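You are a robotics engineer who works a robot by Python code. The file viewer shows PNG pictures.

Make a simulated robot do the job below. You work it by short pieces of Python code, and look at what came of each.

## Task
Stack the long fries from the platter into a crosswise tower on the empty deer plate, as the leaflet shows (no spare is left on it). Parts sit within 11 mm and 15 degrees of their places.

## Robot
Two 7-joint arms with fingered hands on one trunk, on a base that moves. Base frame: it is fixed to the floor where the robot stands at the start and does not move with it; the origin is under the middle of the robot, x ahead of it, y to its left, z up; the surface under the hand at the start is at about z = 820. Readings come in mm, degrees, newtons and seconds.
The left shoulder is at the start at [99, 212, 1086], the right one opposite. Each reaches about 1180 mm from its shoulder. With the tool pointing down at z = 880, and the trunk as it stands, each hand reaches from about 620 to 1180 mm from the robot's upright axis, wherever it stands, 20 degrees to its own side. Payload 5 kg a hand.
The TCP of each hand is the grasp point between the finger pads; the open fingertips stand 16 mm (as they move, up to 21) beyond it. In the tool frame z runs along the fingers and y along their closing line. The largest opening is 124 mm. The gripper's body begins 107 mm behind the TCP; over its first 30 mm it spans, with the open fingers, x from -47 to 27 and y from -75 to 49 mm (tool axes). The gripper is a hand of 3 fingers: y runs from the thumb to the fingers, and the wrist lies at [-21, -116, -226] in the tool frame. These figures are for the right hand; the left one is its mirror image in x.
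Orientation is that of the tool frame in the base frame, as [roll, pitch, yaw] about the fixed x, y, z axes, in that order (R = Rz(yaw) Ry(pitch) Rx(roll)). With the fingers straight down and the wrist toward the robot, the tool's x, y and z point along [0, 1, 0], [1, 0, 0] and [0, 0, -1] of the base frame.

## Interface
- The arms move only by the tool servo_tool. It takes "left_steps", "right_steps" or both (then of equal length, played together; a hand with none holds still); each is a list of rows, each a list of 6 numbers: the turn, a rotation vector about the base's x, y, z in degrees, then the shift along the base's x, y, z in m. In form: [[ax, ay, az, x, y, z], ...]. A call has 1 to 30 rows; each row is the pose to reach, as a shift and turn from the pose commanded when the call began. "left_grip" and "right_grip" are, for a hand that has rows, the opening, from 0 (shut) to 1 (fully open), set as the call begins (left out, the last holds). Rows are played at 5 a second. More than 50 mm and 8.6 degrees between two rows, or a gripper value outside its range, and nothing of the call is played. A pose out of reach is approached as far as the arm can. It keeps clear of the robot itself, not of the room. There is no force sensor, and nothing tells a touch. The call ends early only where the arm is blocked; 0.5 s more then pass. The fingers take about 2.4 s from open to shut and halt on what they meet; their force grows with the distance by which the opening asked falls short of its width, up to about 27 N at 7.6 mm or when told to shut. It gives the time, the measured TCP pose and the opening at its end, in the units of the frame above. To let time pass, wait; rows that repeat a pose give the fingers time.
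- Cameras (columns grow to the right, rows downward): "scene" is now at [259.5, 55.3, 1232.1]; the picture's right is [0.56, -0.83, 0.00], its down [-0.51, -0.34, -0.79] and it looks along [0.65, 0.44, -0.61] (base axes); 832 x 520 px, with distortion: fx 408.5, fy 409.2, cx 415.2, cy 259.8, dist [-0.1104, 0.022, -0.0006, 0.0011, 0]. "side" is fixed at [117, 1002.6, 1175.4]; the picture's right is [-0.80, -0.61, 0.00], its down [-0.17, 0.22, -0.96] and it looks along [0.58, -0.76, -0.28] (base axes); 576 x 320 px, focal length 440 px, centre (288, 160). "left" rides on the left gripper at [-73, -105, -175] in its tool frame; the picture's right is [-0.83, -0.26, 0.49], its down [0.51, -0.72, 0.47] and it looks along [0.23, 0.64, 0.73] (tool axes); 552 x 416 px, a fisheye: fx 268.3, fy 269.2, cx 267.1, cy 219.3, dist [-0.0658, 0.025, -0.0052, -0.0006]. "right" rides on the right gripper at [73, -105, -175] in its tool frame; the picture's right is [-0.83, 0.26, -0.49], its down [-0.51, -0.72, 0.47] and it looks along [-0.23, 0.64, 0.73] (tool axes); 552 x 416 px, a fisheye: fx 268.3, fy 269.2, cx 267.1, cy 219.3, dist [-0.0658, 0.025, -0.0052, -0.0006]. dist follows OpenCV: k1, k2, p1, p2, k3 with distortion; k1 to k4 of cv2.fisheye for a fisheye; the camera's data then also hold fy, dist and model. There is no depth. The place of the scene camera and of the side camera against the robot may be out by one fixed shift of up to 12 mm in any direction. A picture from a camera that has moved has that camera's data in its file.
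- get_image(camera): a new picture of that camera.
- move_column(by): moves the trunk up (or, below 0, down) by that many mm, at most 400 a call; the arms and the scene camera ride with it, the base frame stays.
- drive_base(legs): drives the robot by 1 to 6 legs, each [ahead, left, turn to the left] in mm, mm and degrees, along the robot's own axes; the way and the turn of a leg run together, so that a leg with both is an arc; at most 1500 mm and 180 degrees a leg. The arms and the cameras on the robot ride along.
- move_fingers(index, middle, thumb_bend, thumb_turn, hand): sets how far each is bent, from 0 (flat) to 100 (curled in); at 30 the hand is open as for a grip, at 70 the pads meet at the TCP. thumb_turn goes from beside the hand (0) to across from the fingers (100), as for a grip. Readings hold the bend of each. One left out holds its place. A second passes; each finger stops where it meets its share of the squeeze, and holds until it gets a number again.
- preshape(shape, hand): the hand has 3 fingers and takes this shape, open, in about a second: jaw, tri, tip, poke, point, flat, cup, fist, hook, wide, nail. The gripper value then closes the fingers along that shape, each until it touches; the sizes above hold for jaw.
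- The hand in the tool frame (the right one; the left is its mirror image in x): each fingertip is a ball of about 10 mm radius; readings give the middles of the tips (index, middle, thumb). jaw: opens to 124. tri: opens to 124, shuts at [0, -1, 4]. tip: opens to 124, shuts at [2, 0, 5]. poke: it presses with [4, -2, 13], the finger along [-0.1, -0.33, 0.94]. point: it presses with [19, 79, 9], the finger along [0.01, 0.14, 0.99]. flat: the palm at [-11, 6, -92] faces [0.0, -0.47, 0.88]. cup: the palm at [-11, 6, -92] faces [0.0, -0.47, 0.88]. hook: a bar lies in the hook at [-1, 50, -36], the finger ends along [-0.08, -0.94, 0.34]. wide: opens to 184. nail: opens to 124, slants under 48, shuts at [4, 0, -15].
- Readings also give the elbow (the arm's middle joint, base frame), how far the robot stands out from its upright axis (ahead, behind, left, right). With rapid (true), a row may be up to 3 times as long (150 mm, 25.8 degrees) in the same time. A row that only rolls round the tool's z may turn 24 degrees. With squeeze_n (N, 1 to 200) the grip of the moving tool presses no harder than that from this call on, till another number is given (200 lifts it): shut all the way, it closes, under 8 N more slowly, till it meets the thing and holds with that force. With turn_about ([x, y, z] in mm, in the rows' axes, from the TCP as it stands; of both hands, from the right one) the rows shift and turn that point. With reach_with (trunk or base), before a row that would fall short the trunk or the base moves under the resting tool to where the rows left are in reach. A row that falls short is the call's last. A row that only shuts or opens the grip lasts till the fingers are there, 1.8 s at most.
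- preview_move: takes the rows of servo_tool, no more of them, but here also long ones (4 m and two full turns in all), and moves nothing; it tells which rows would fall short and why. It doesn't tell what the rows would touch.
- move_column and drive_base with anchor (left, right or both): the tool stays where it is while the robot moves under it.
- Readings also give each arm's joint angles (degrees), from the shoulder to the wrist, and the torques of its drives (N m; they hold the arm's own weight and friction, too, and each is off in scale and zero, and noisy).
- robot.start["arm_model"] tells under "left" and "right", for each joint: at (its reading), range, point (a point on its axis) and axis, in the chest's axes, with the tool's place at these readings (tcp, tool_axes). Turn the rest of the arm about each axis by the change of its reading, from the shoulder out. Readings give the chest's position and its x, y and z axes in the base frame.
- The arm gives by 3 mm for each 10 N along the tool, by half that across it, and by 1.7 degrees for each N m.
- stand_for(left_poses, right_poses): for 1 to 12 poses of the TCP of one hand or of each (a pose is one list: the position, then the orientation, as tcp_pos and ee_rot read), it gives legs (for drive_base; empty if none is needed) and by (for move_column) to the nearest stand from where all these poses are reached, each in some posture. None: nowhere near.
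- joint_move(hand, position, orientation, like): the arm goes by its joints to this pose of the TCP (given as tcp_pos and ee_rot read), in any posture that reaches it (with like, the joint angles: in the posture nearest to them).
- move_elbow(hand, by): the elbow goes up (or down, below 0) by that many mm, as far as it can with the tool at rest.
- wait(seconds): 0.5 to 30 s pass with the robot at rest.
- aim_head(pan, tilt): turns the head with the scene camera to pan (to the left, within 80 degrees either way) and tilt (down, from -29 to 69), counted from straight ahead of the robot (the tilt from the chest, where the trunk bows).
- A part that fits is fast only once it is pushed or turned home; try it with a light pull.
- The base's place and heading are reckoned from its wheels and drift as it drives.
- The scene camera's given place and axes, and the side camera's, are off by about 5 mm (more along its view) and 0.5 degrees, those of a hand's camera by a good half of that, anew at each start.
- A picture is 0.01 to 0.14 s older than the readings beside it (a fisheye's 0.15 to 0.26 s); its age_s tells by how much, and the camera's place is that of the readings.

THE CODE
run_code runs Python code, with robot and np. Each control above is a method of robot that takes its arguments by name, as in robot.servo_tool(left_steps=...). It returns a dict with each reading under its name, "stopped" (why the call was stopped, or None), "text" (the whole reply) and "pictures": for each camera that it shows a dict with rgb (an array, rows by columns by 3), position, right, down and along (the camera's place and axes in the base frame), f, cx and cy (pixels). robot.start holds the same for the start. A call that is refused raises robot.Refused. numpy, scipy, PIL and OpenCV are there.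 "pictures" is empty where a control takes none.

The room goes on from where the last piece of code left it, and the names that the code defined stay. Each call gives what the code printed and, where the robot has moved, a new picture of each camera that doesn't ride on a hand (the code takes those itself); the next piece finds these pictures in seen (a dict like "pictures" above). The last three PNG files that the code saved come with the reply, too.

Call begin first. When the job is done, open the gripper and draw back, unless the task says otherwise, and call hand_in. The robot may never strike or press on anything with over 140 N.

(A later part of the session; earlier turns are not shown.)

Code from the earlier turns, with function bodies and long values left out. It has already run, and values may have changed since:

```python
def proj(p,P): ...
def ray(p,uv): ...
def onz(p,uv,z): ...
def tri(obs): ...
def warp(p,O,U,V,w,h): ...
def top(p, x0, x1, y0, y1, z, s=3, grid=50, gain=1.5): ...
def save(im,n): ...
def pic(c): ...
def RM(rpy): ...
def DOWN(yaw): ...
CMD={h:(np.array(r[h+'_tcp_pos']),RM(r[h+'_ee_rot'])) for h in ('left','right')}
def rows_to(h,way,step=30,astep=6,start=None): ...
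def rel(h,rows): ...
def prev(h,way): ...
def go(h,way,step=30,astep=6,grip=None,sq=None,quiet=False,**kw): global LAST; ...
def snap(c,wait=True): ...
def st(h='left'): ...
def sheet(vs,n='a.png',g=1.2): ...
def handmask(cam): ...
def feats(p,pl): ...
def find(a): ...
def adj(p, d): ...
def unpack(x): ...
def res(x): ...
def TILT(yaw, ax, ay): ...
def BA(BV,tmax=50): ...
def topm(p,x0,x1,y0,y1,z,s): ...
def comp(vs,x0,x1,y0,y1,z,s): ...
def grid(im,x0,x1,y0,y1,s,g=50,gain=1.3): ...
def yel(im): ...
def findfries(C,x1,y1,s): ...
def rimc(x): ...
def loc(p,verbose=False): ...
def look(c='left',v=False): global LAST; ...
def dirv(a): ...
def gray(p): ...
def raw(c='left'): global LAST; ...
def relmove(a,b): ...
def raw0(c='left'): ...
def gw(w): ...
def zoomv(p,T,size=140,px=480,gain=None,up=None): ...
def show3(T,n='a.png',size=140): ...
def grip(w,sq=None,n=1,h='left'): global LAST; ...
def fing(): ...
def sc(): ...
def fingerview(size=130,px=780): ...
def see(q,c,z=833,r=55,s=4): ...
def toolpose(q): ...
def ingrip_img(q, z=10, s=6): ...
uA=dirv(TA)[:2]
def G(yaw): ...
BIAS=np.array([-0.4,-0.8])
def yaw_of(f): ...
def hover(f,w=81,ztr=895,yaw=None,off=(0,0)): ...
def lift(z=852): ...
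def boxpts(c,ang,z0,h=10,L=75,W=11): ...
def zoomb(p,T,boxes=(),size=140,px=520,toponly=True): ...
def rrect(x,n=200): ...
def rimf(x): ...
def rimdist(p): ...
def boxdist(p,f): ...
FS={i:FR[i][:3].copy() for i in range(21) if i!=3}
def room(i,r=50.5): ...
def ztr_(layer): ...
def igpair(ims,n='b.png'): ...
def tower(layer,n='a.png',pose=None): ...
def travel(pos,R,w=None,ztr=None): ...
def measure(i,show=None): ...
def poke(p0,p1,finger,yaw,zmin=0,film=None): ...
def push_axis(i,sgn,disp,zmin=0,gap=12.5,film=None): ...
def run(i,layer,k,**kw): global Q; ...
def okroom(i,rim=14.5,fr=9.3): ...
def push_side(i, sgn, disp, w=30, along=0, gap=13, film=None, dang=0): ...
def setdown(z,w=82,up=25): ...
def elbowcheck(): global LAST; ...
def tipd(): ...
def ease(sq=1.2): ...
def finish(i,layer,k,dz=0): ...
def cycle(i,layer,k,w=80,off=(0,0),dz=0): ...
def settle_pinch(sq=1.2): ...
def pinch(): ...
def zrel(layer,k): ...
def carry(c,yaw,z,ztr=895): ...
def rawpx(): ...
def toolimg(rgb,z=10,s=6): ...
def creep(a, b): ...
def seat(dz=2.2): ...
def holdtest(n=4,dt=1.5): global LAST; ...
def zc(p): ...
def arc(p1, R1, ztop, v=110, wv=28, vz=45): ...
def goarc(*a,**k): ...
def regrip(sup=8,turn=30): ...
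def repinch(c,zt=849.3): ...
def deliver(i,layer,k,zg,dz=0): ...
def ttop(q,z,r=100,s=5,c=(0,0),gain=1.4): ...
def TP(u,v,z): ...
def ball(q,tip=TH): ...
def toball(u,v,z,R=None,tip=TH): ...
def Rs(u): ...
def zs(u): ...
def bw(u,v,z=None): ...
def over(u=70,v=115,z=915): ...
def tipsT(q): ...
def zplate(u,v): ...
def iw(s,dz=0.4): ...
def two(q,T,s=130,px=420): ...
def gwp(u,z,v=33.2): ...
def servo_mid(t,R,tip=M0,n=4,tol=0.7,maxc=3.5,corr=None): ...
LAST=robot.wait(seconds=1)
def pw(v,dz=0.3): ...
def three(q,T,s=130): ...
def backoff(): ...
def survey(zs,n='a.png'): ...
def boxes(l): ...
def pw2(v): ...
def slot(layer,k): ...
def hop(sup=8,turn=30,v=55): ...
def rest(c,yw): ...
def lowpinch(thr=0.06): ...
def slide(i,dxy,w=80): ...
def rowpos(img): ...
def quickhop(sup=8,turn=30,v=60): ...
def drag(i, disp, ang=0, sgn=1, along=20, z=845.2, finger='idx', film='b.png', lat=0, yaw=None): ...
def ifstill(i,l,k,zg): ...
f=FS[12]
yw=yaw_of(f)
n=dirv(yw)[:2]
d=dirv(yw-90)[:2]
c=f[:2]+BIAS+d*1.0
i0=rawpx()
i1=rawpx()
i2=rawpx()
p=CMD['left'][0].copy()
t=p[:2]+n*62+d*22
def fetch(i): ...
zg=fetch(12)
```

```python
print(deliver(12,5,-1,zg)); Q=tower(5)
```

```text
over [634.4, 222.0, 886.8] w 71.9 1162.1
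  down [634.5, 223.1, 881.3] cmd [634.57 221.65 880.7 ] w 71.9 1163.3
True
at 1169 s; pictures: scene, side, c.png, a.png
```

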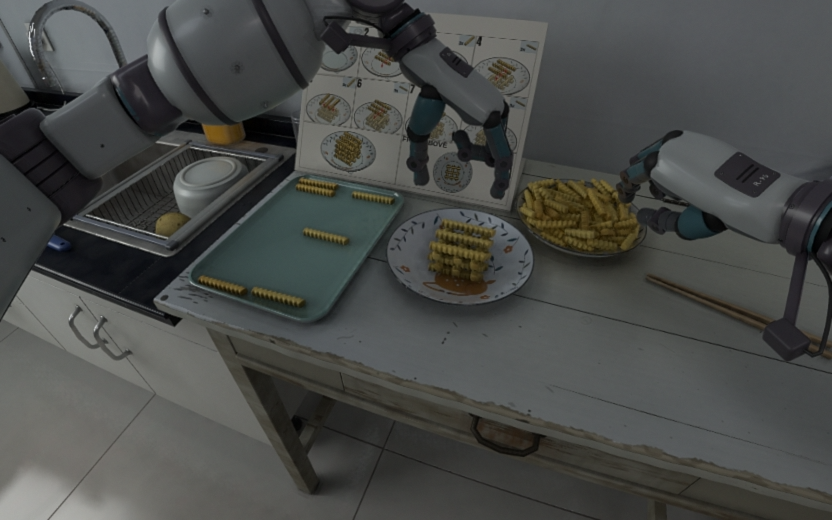

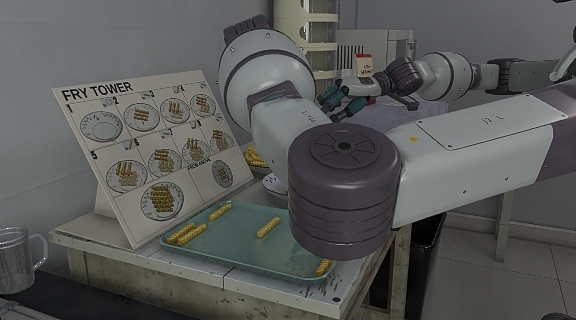

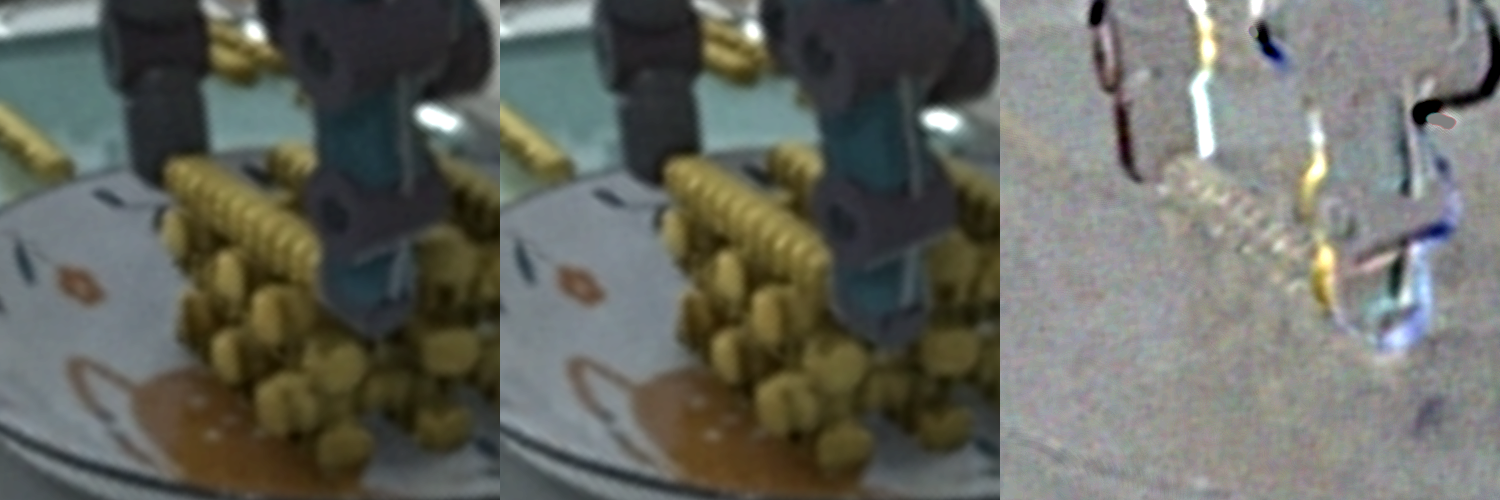

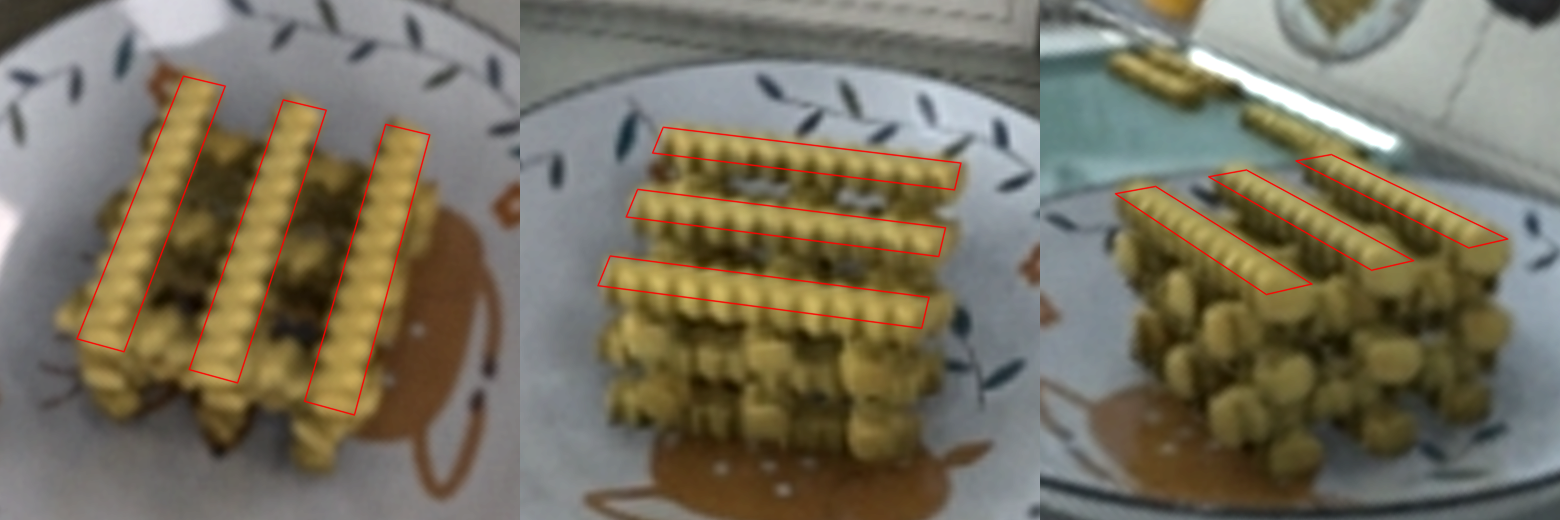

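```python
q=measure(0); g=see(q,FS[11]); print(g)
g=drag(0,24,ang=22,along=-14,lat=-2,z=844.6)
q=measure(0,'a.png')
```

```text
seen 0 [473.52 399.65 105.56  76.64  11.02] was [473.57 400.21 105.54] n 79
   ['idx rim 26 fry 98.2(11)', 'thb rim 23 fry -0.7(11)']
[446.66 480.72 104.44  75.55  10.34]
  drag err [ 0.84  0.99 -0.53] [-0.56  1.29  1.77] [0.51 0.61 0.77]
  was [473.52 399.65 105.56] now [481.45 401.7  103.54  38.28   9.71]
  seen 0 [488.04 382.63 107.56  77.37  11.04] was [473.52 399.65 105.56] n 84
Traceback (most recent call last):
  File "code114", line 3, in <module>
    q=measure(0,'a.png')
  File "code40", line 35, in measure
    if not(72<g[3]<80 and g[4]<13 and np.linalg.norm(g[:2]-f[:2])<12): raise RuntimeError('fry not seen whole')
                                                                       ^^^^^^^^^^^^^^^^^^^^^^^^^^^^^^^^^^^^^^^^
RuntimeError: fry not seen whole
at 1184 s; pictures: scene, side, b.png, a.png
```

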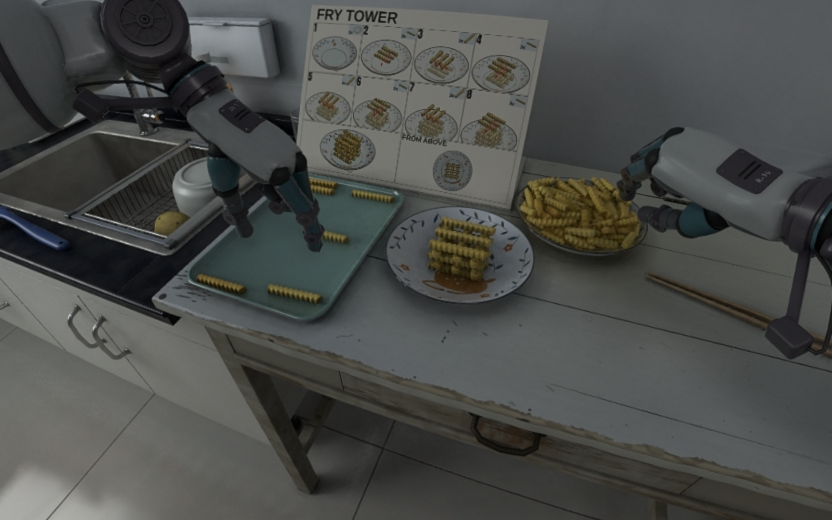

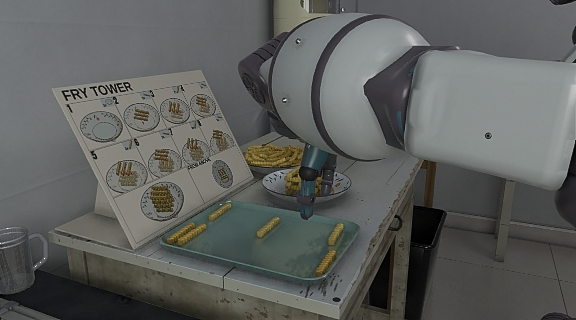

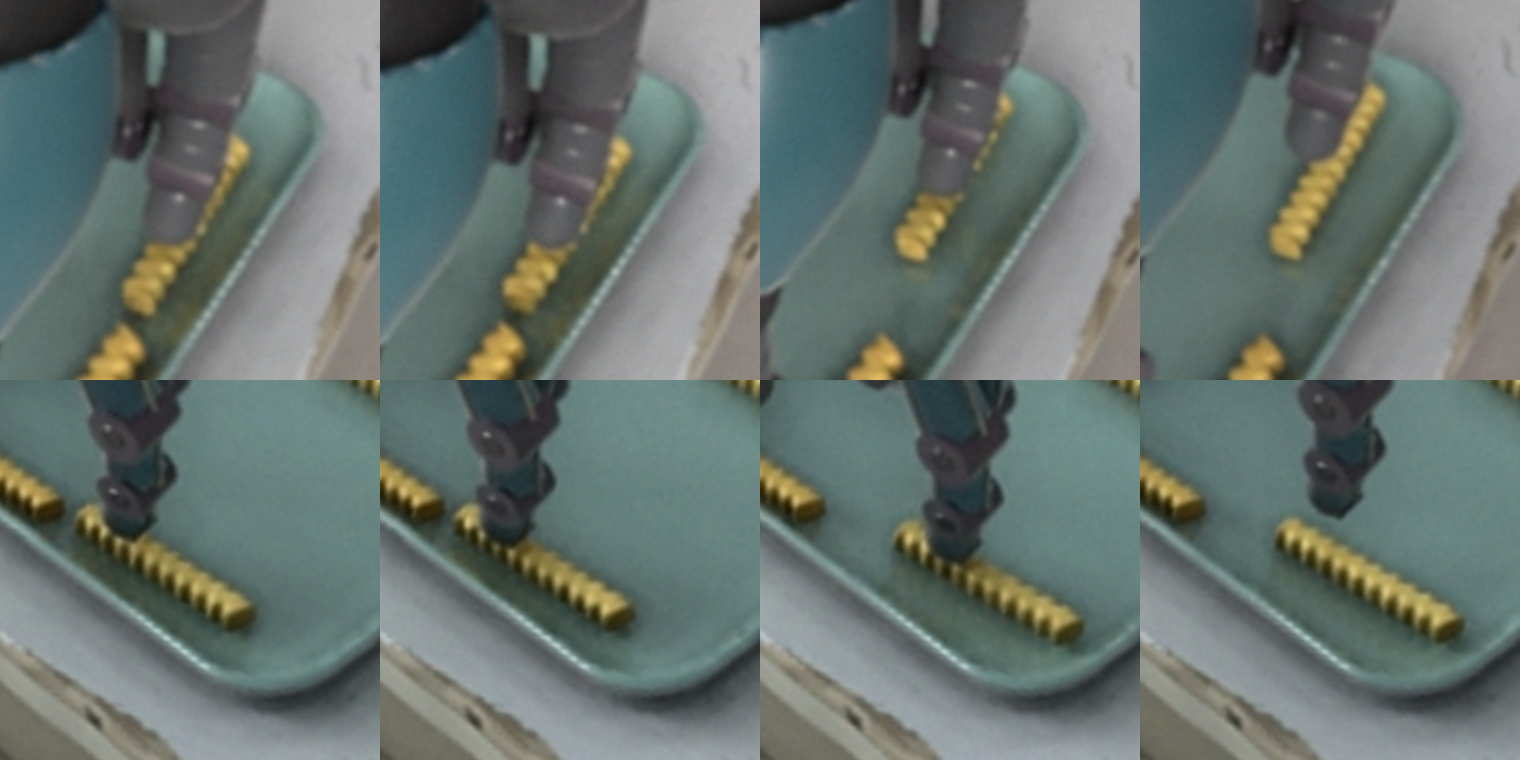

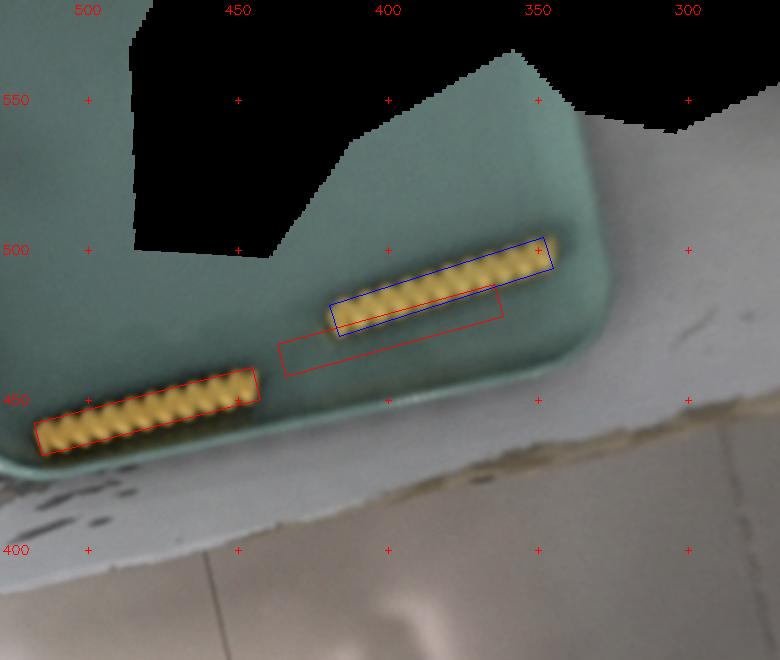

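```python
FS[0]=np.array([488.04,382.63,107.56]);print(room(0))
g=drag(0,26,ang=28,sgn=-1,along=5,lat=-2,z=844.6)
f=FS[0];yw=yaw_of(f);FS[0]=np.r_[f[:2]+0.75*26*(-dirv(yw-90)[:2]*0.88+dirv(yw)[:2]*0.47),f[2]]
q=measure(0,'a.png')
```

```text
['idx rim 8 fry 99.0(-1)', 'thb rim 31 fry 18.8(11)']
  drag err [-0.22  2.52 -0.13] [0.98 1.12 0.77] [1.36 1.15 0.77]
  was [488.04 382.63 107.56] now [490.5  419.81 102.88  48.94  10.5 ]
  seen 0 [494.65 405.85 104.64  76.51  11.04] was [491.6  401.76 107.56] n 95
   ['idx rim 29 fry 99.0(-1)', 'thb rim 45 fry 22.2(11)']
at 1195 s; pictures: scene, side, b.png, a.png
```

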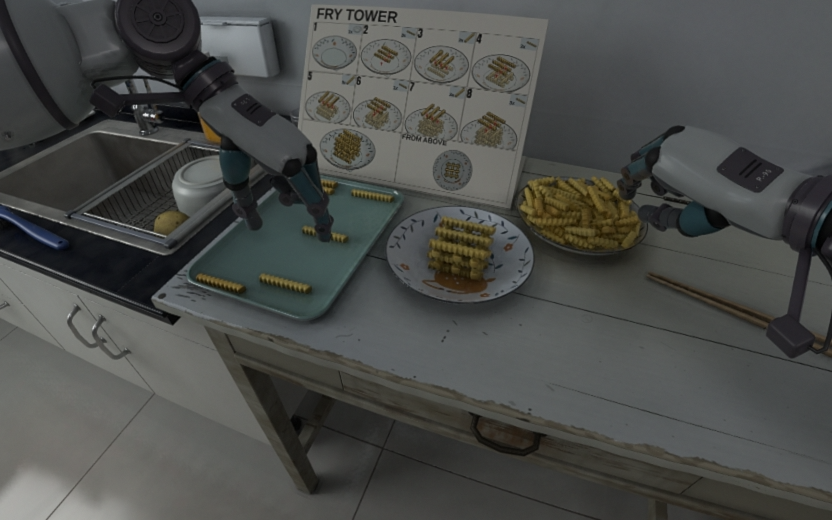

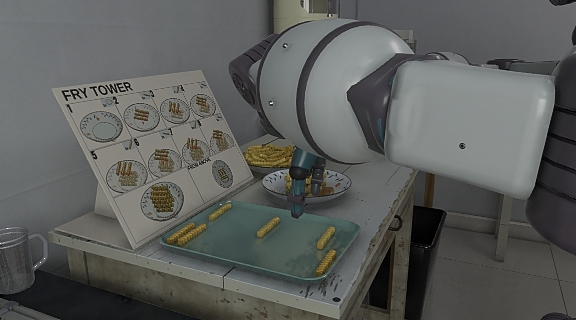

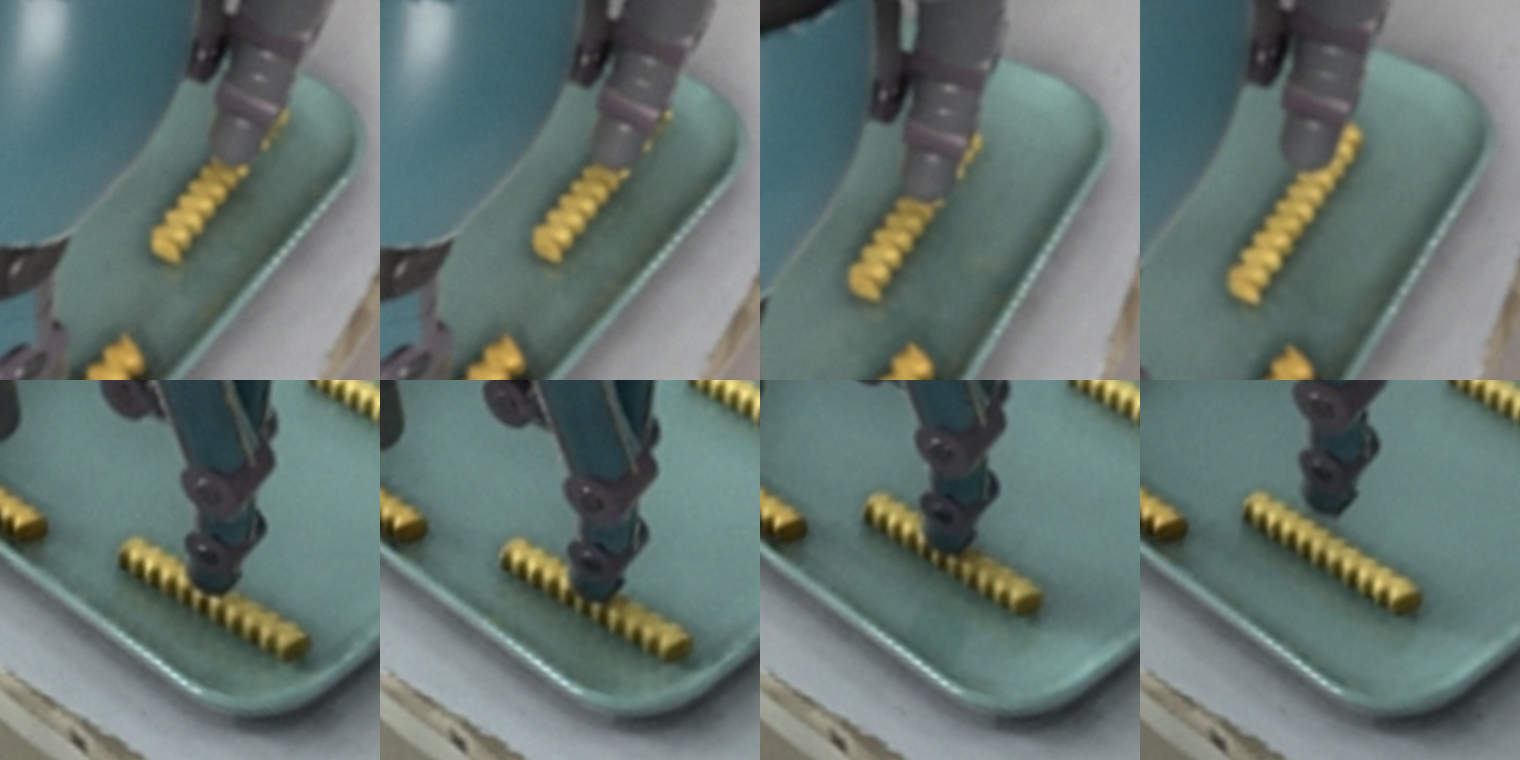

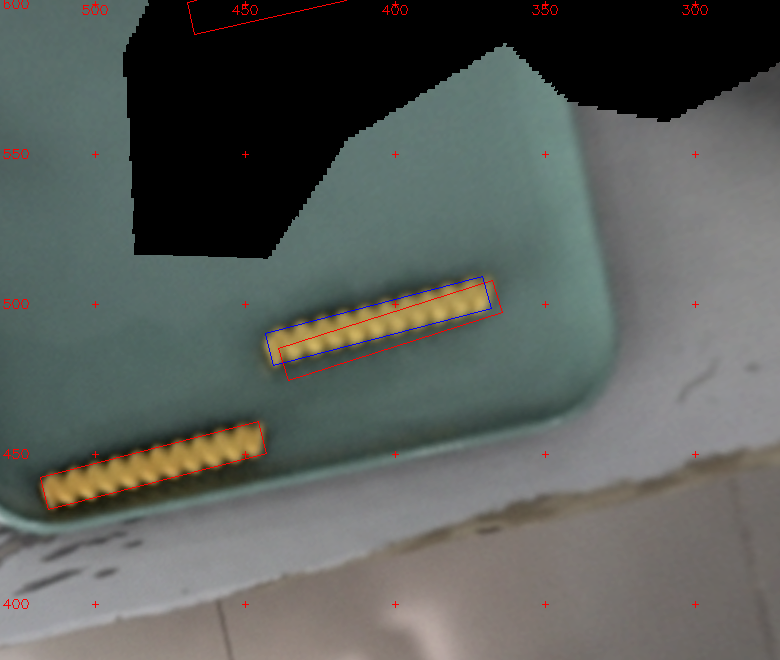

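```python
zg=fetch(0);print(zg)
```

```text
seat z 842.7 -> 842.3 w 72.3 -> 72.0 tips 93.1
  top [604.4, 431.0, 855.4] w 72.0 71.6 tips 93.7
  rest z [605.0, 431.1, 850.8]
   t 1217.4 w 72.1 [-0.06 -0.03  0.   -0.02]
  regrip z 850.2 tips 92.0 w 72.1 lift shift [-0.53 -0.18 -1.19 -0.31]
850.2
at 1217 s; pictures: scene, side, a.png, b.png
```

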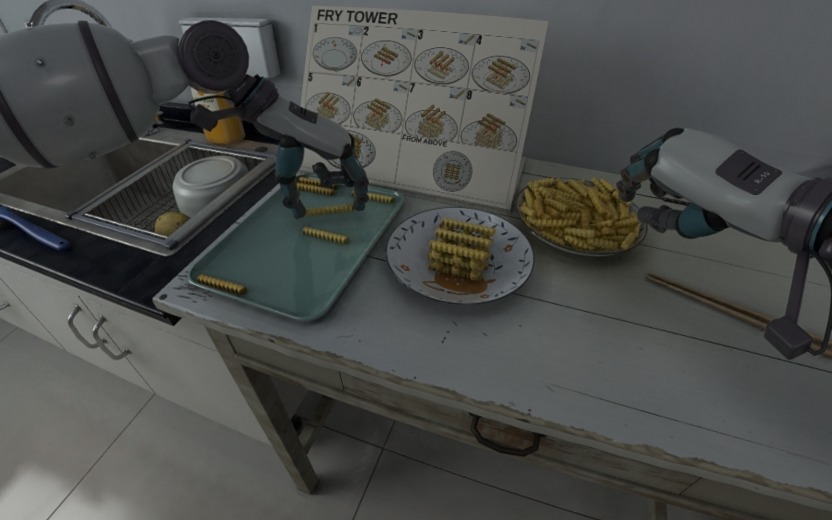

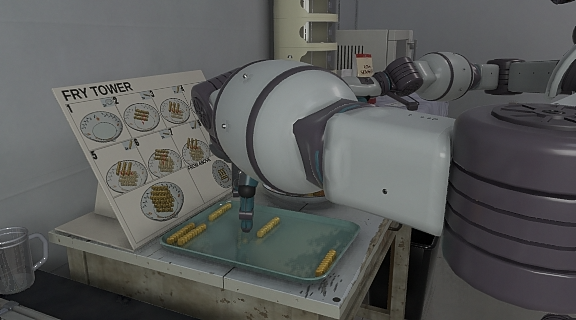

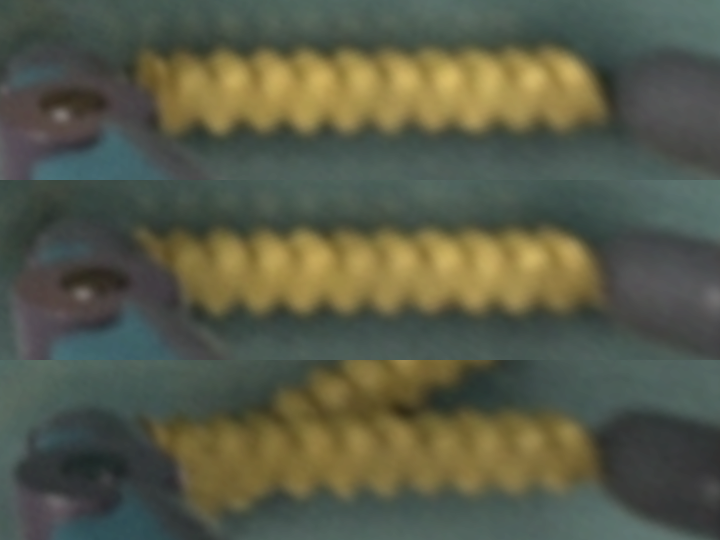

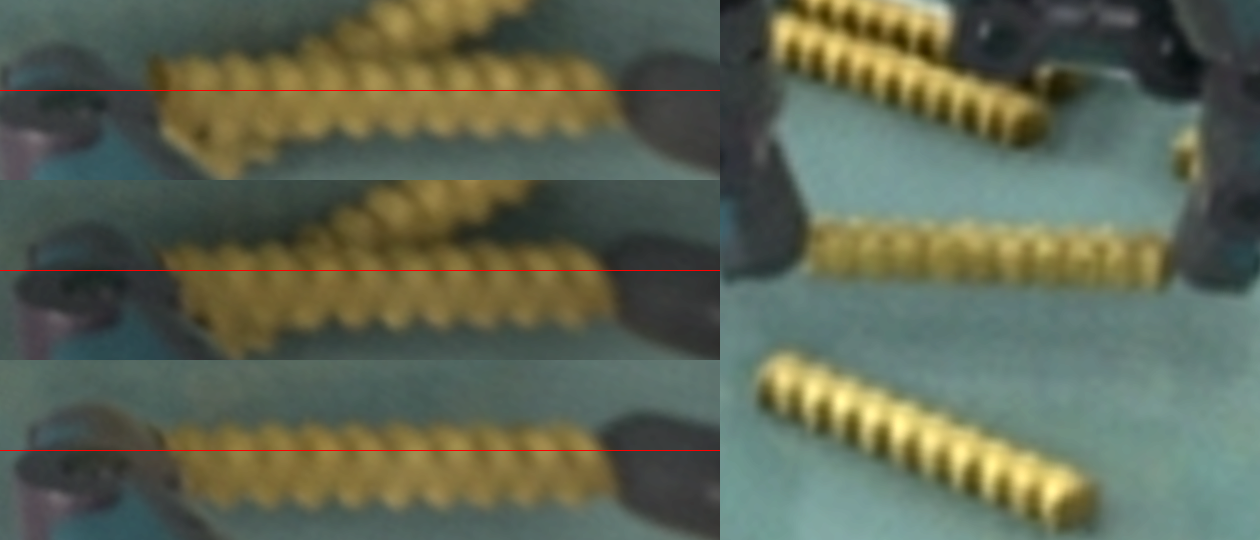

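```python
def turn_even():
    p=CMD['left'][0].copy()
    goarc((p[0]-8,p[1]+10,858),G(102.7),862,v=80)
turn_even()
Q=ifstill(0,6,-1,849.4)
```

```text
t 1223.5 w 72.1 [0.01 0.04 0.03 0.  ]
  over [668.1, 205.1, 895.8] w 72.1 1228.5
  down [668.1, 206.2, 891.6] cmd [666.75 203.4  890.7 ] w 72.1 1229.6
True
at 1236 s; pictures: scene, side, c.png, a.png
```

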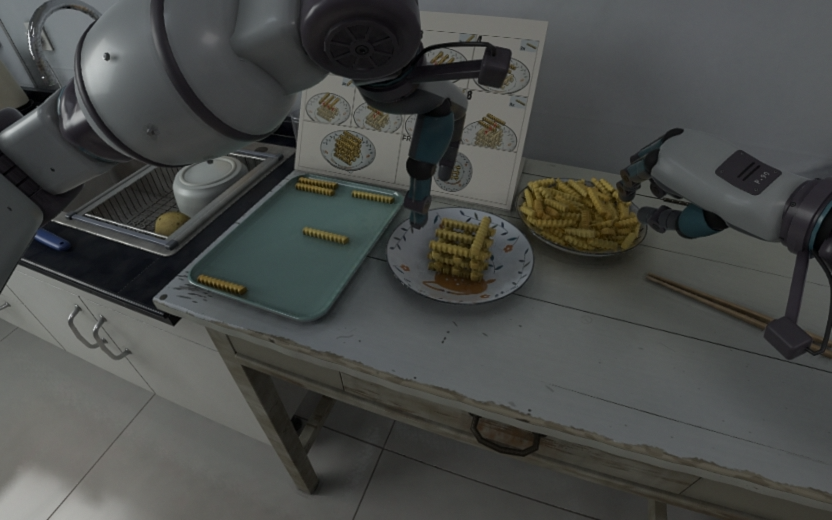

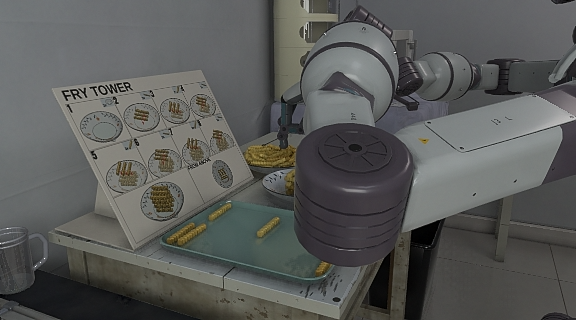

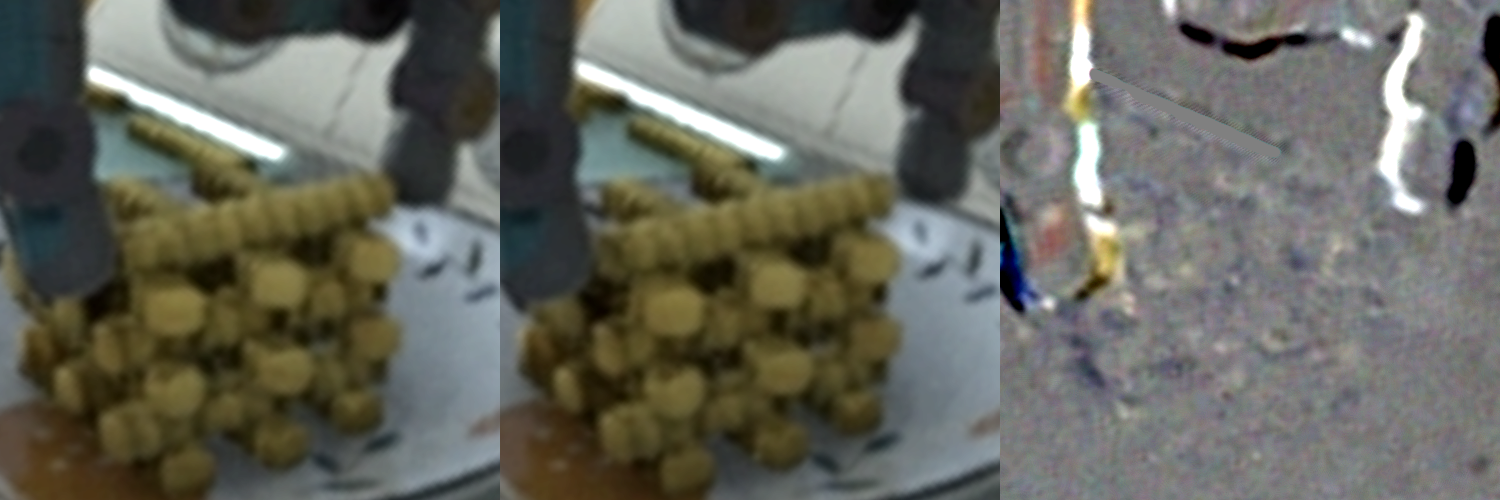

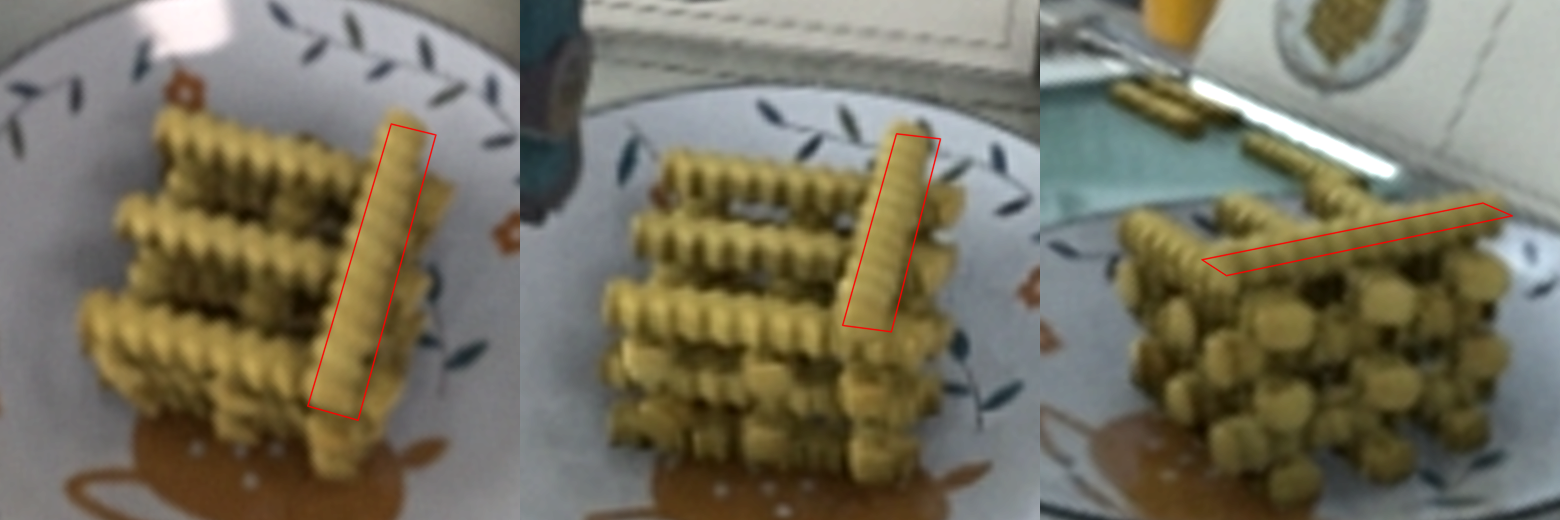

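```python
q=measure(11)
def drag2(i,disp,ang,sgn,along,lat=-2,z=844.6,**k):
    f=FS[i].copy();yw=yaw_of(f);m=dirv(yw-90)[:2]*sgn*np.cos(np.radians(ang))+dirv(yw)[:2]*np.sin(np.radians(ang))
    drag(i,disp,ang=ang,sgn=sgn,along=along,lat=lat,z=z,**k)
    c=f[:2]+m*disp*0.7;t=c+dirv(yw)[:2]*38
    if t@uA>815: t=t-uA*(t@uA-815)
    travel(np.r_[t,900],G(yw),w=80);g=see(look('left'),np.r_[c,f[2]],r=70);print('  now',g)
    FS[i]=g[:3].copy()
    return measure(i,'a.png')
q=drag2(11,48,25,1,0)
```

```text
seen 11 [446.29 480.82 104.36  76.55  10.9 ] was [446.66 480.67 104.42] n 15
   ['idx rim 18 fry 99.0(-1)', 'thb rim 5 fry 99.0(-1)']
  drag err [2.34 1.3  0.87] [0.74 1.3  1.07] [1.19 1.01 1.87]
  was [446.29 480.82 104.36] now [472.79 458.76  99.85  52.81  10.65]
  now [476.13 446.3  102.41  77.36  11.5 ]
  seen 11 [476.05 446.21 102.56  77.01  11.34] was [476.13 446.3  102.41] n 76
   ['idx rim 38 fry 99.0(-1)', 'thb rim 37 fry 99.0(-1)']
at 1256 s; pictures: scene, side, b.png, a.png
```

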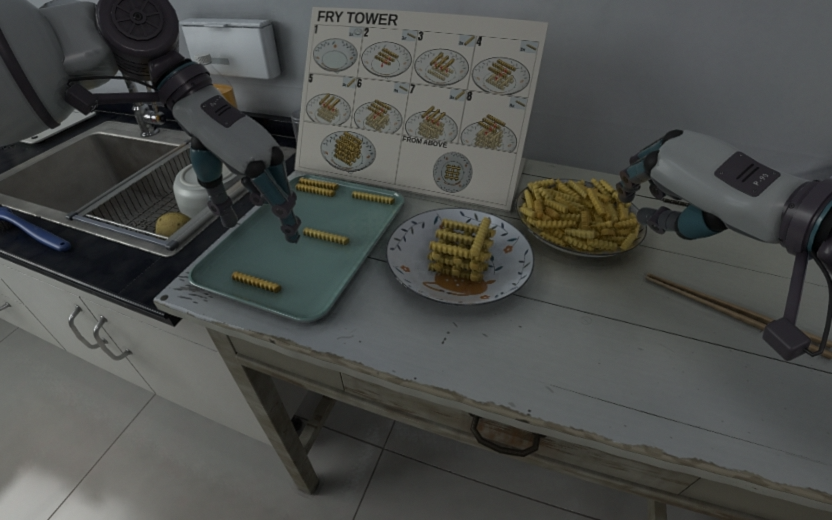

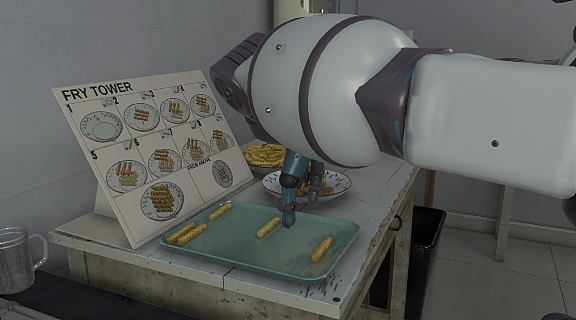

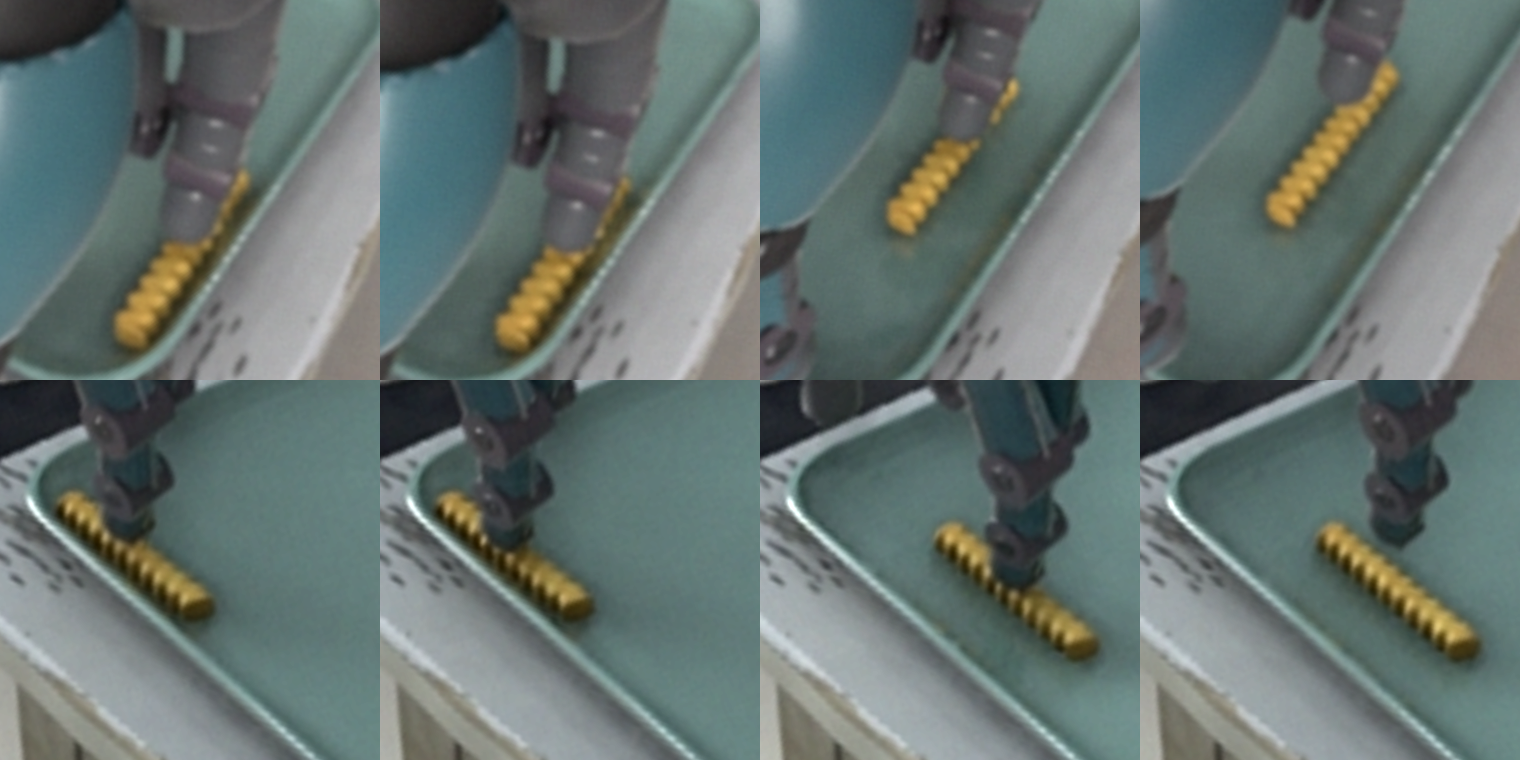

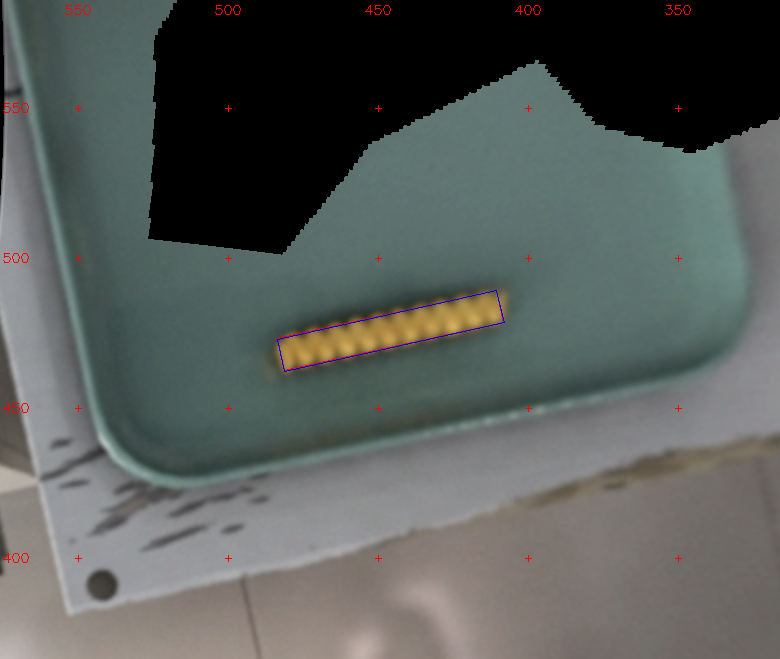

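```python
def slide2(i,dxy):
    hover(FS[i]);p=CMD['left'][0].copy()
    go('left',[((p[0],p[1],845),None,5),((p[0],p[1],841.2),None,2)],quiet=True);grip(60,1.2,n=7);t0=tipd()
    t=p[:2]+dxy
    go('left',[((p[0],p[1],842),None,1.5),((*t,842),None,6),((*t,841.4),None,1)],quiet=True);print('  slide tips',t0,tipd(),LAST['left_tcp_pos'],rowpos(rawpx()))
    grip(80.5,n=4);FS[i]=np.r_[FS[i][:2]+dxy,FS[i][2]]
    return t0
slide2(11,uA*72)
rp=rowpos(rawpx());print(rp,tipd())
zg=quickhop() if np.abs(rp).max()<1.6 else None;print(zg)
```

```text
slide tips 92.1 92.1 [546.7, 460.3, 841.5] [np.float64(1.13), np.float64(0.78)]
[np.float64(1.28), np.float64(0.97)] 102.4
  seat z 841.5 -> 841.1 w 71.6 -> 71.5 tips 91.2
  top [605.1, 430.7, 852.3] w 71.5 71.5 tips 91.2
  rest z [604.3, 432.3, 850.2]
   t 1281.3 w 71.9 [-0.09 -0.03  0.07 -0.  ]
  regrip z 849.3 tips 93.7 w 71.9 lift shift [-0.45 -0.06 -0.82 -0.17]
849.3
at 1281 s; pictures: scene, side, a.png, b.png
```

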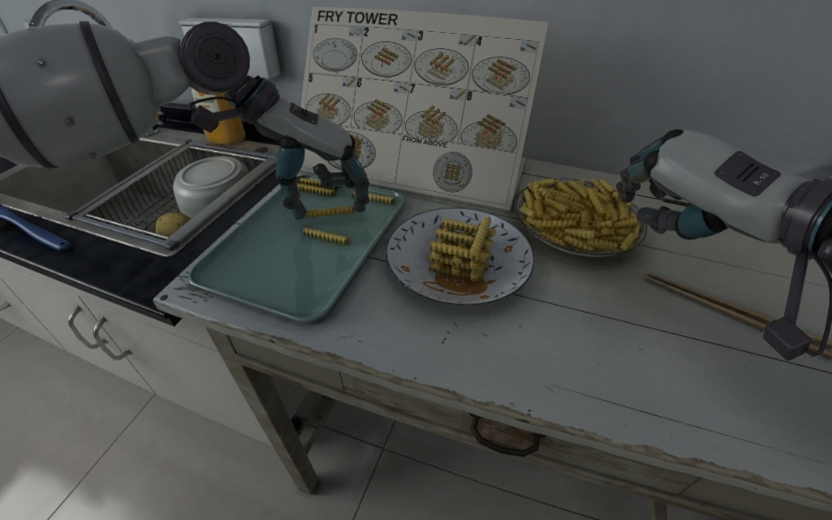

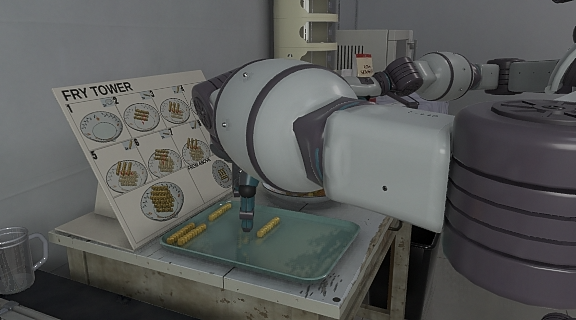

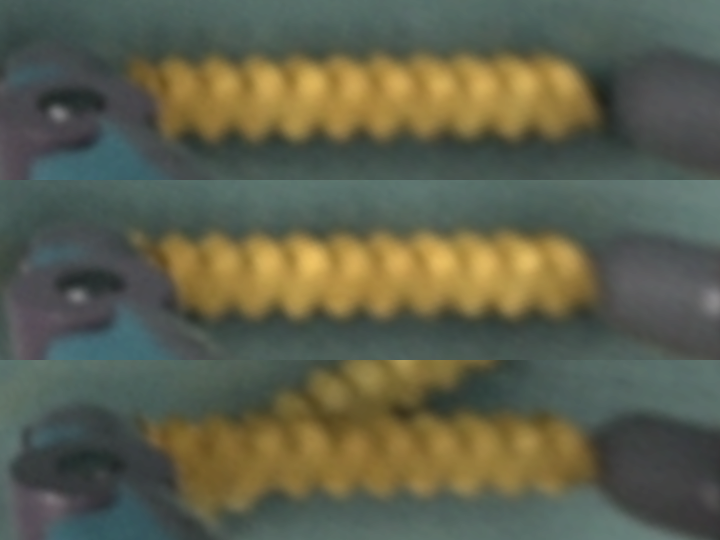

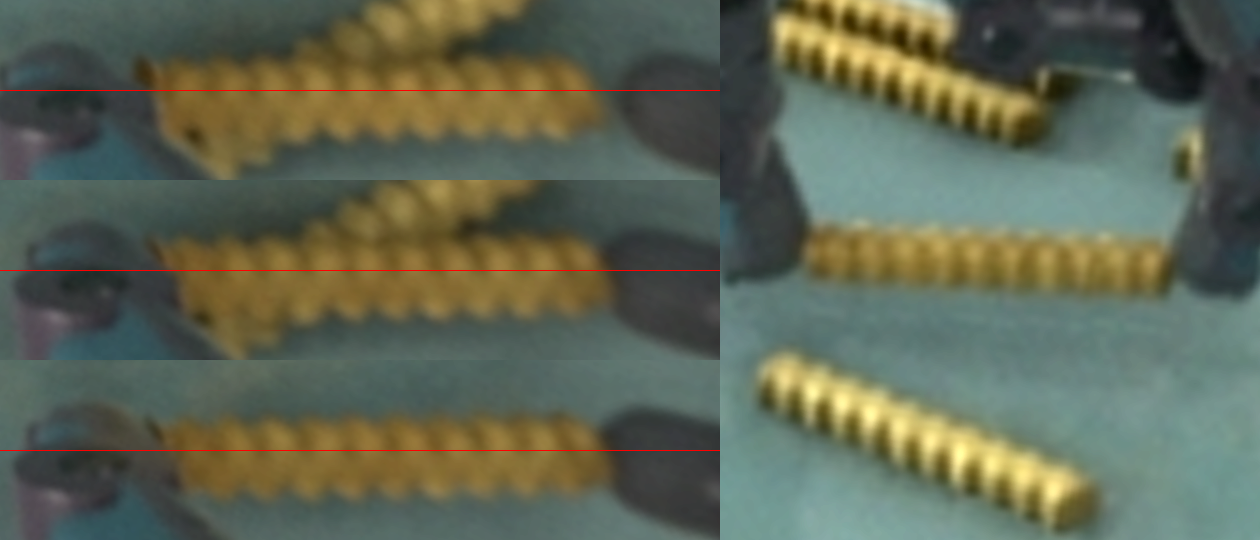

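```python
turn_even()
Q=ifstill(11,6,0,zg)
```

```text
t 1287.5 w 71.9 [-0.   -0.01 -0.    0.  ]
  over [660.7, 229.5, 895.5] w 71.9 1292.1
  down [661.0, 230.2, 891.7] cmd [661.03 228.77 890.6 ] w 71.9 1293.2
True
at 1299 s; pictures: scene, side, c.png, a.png
```

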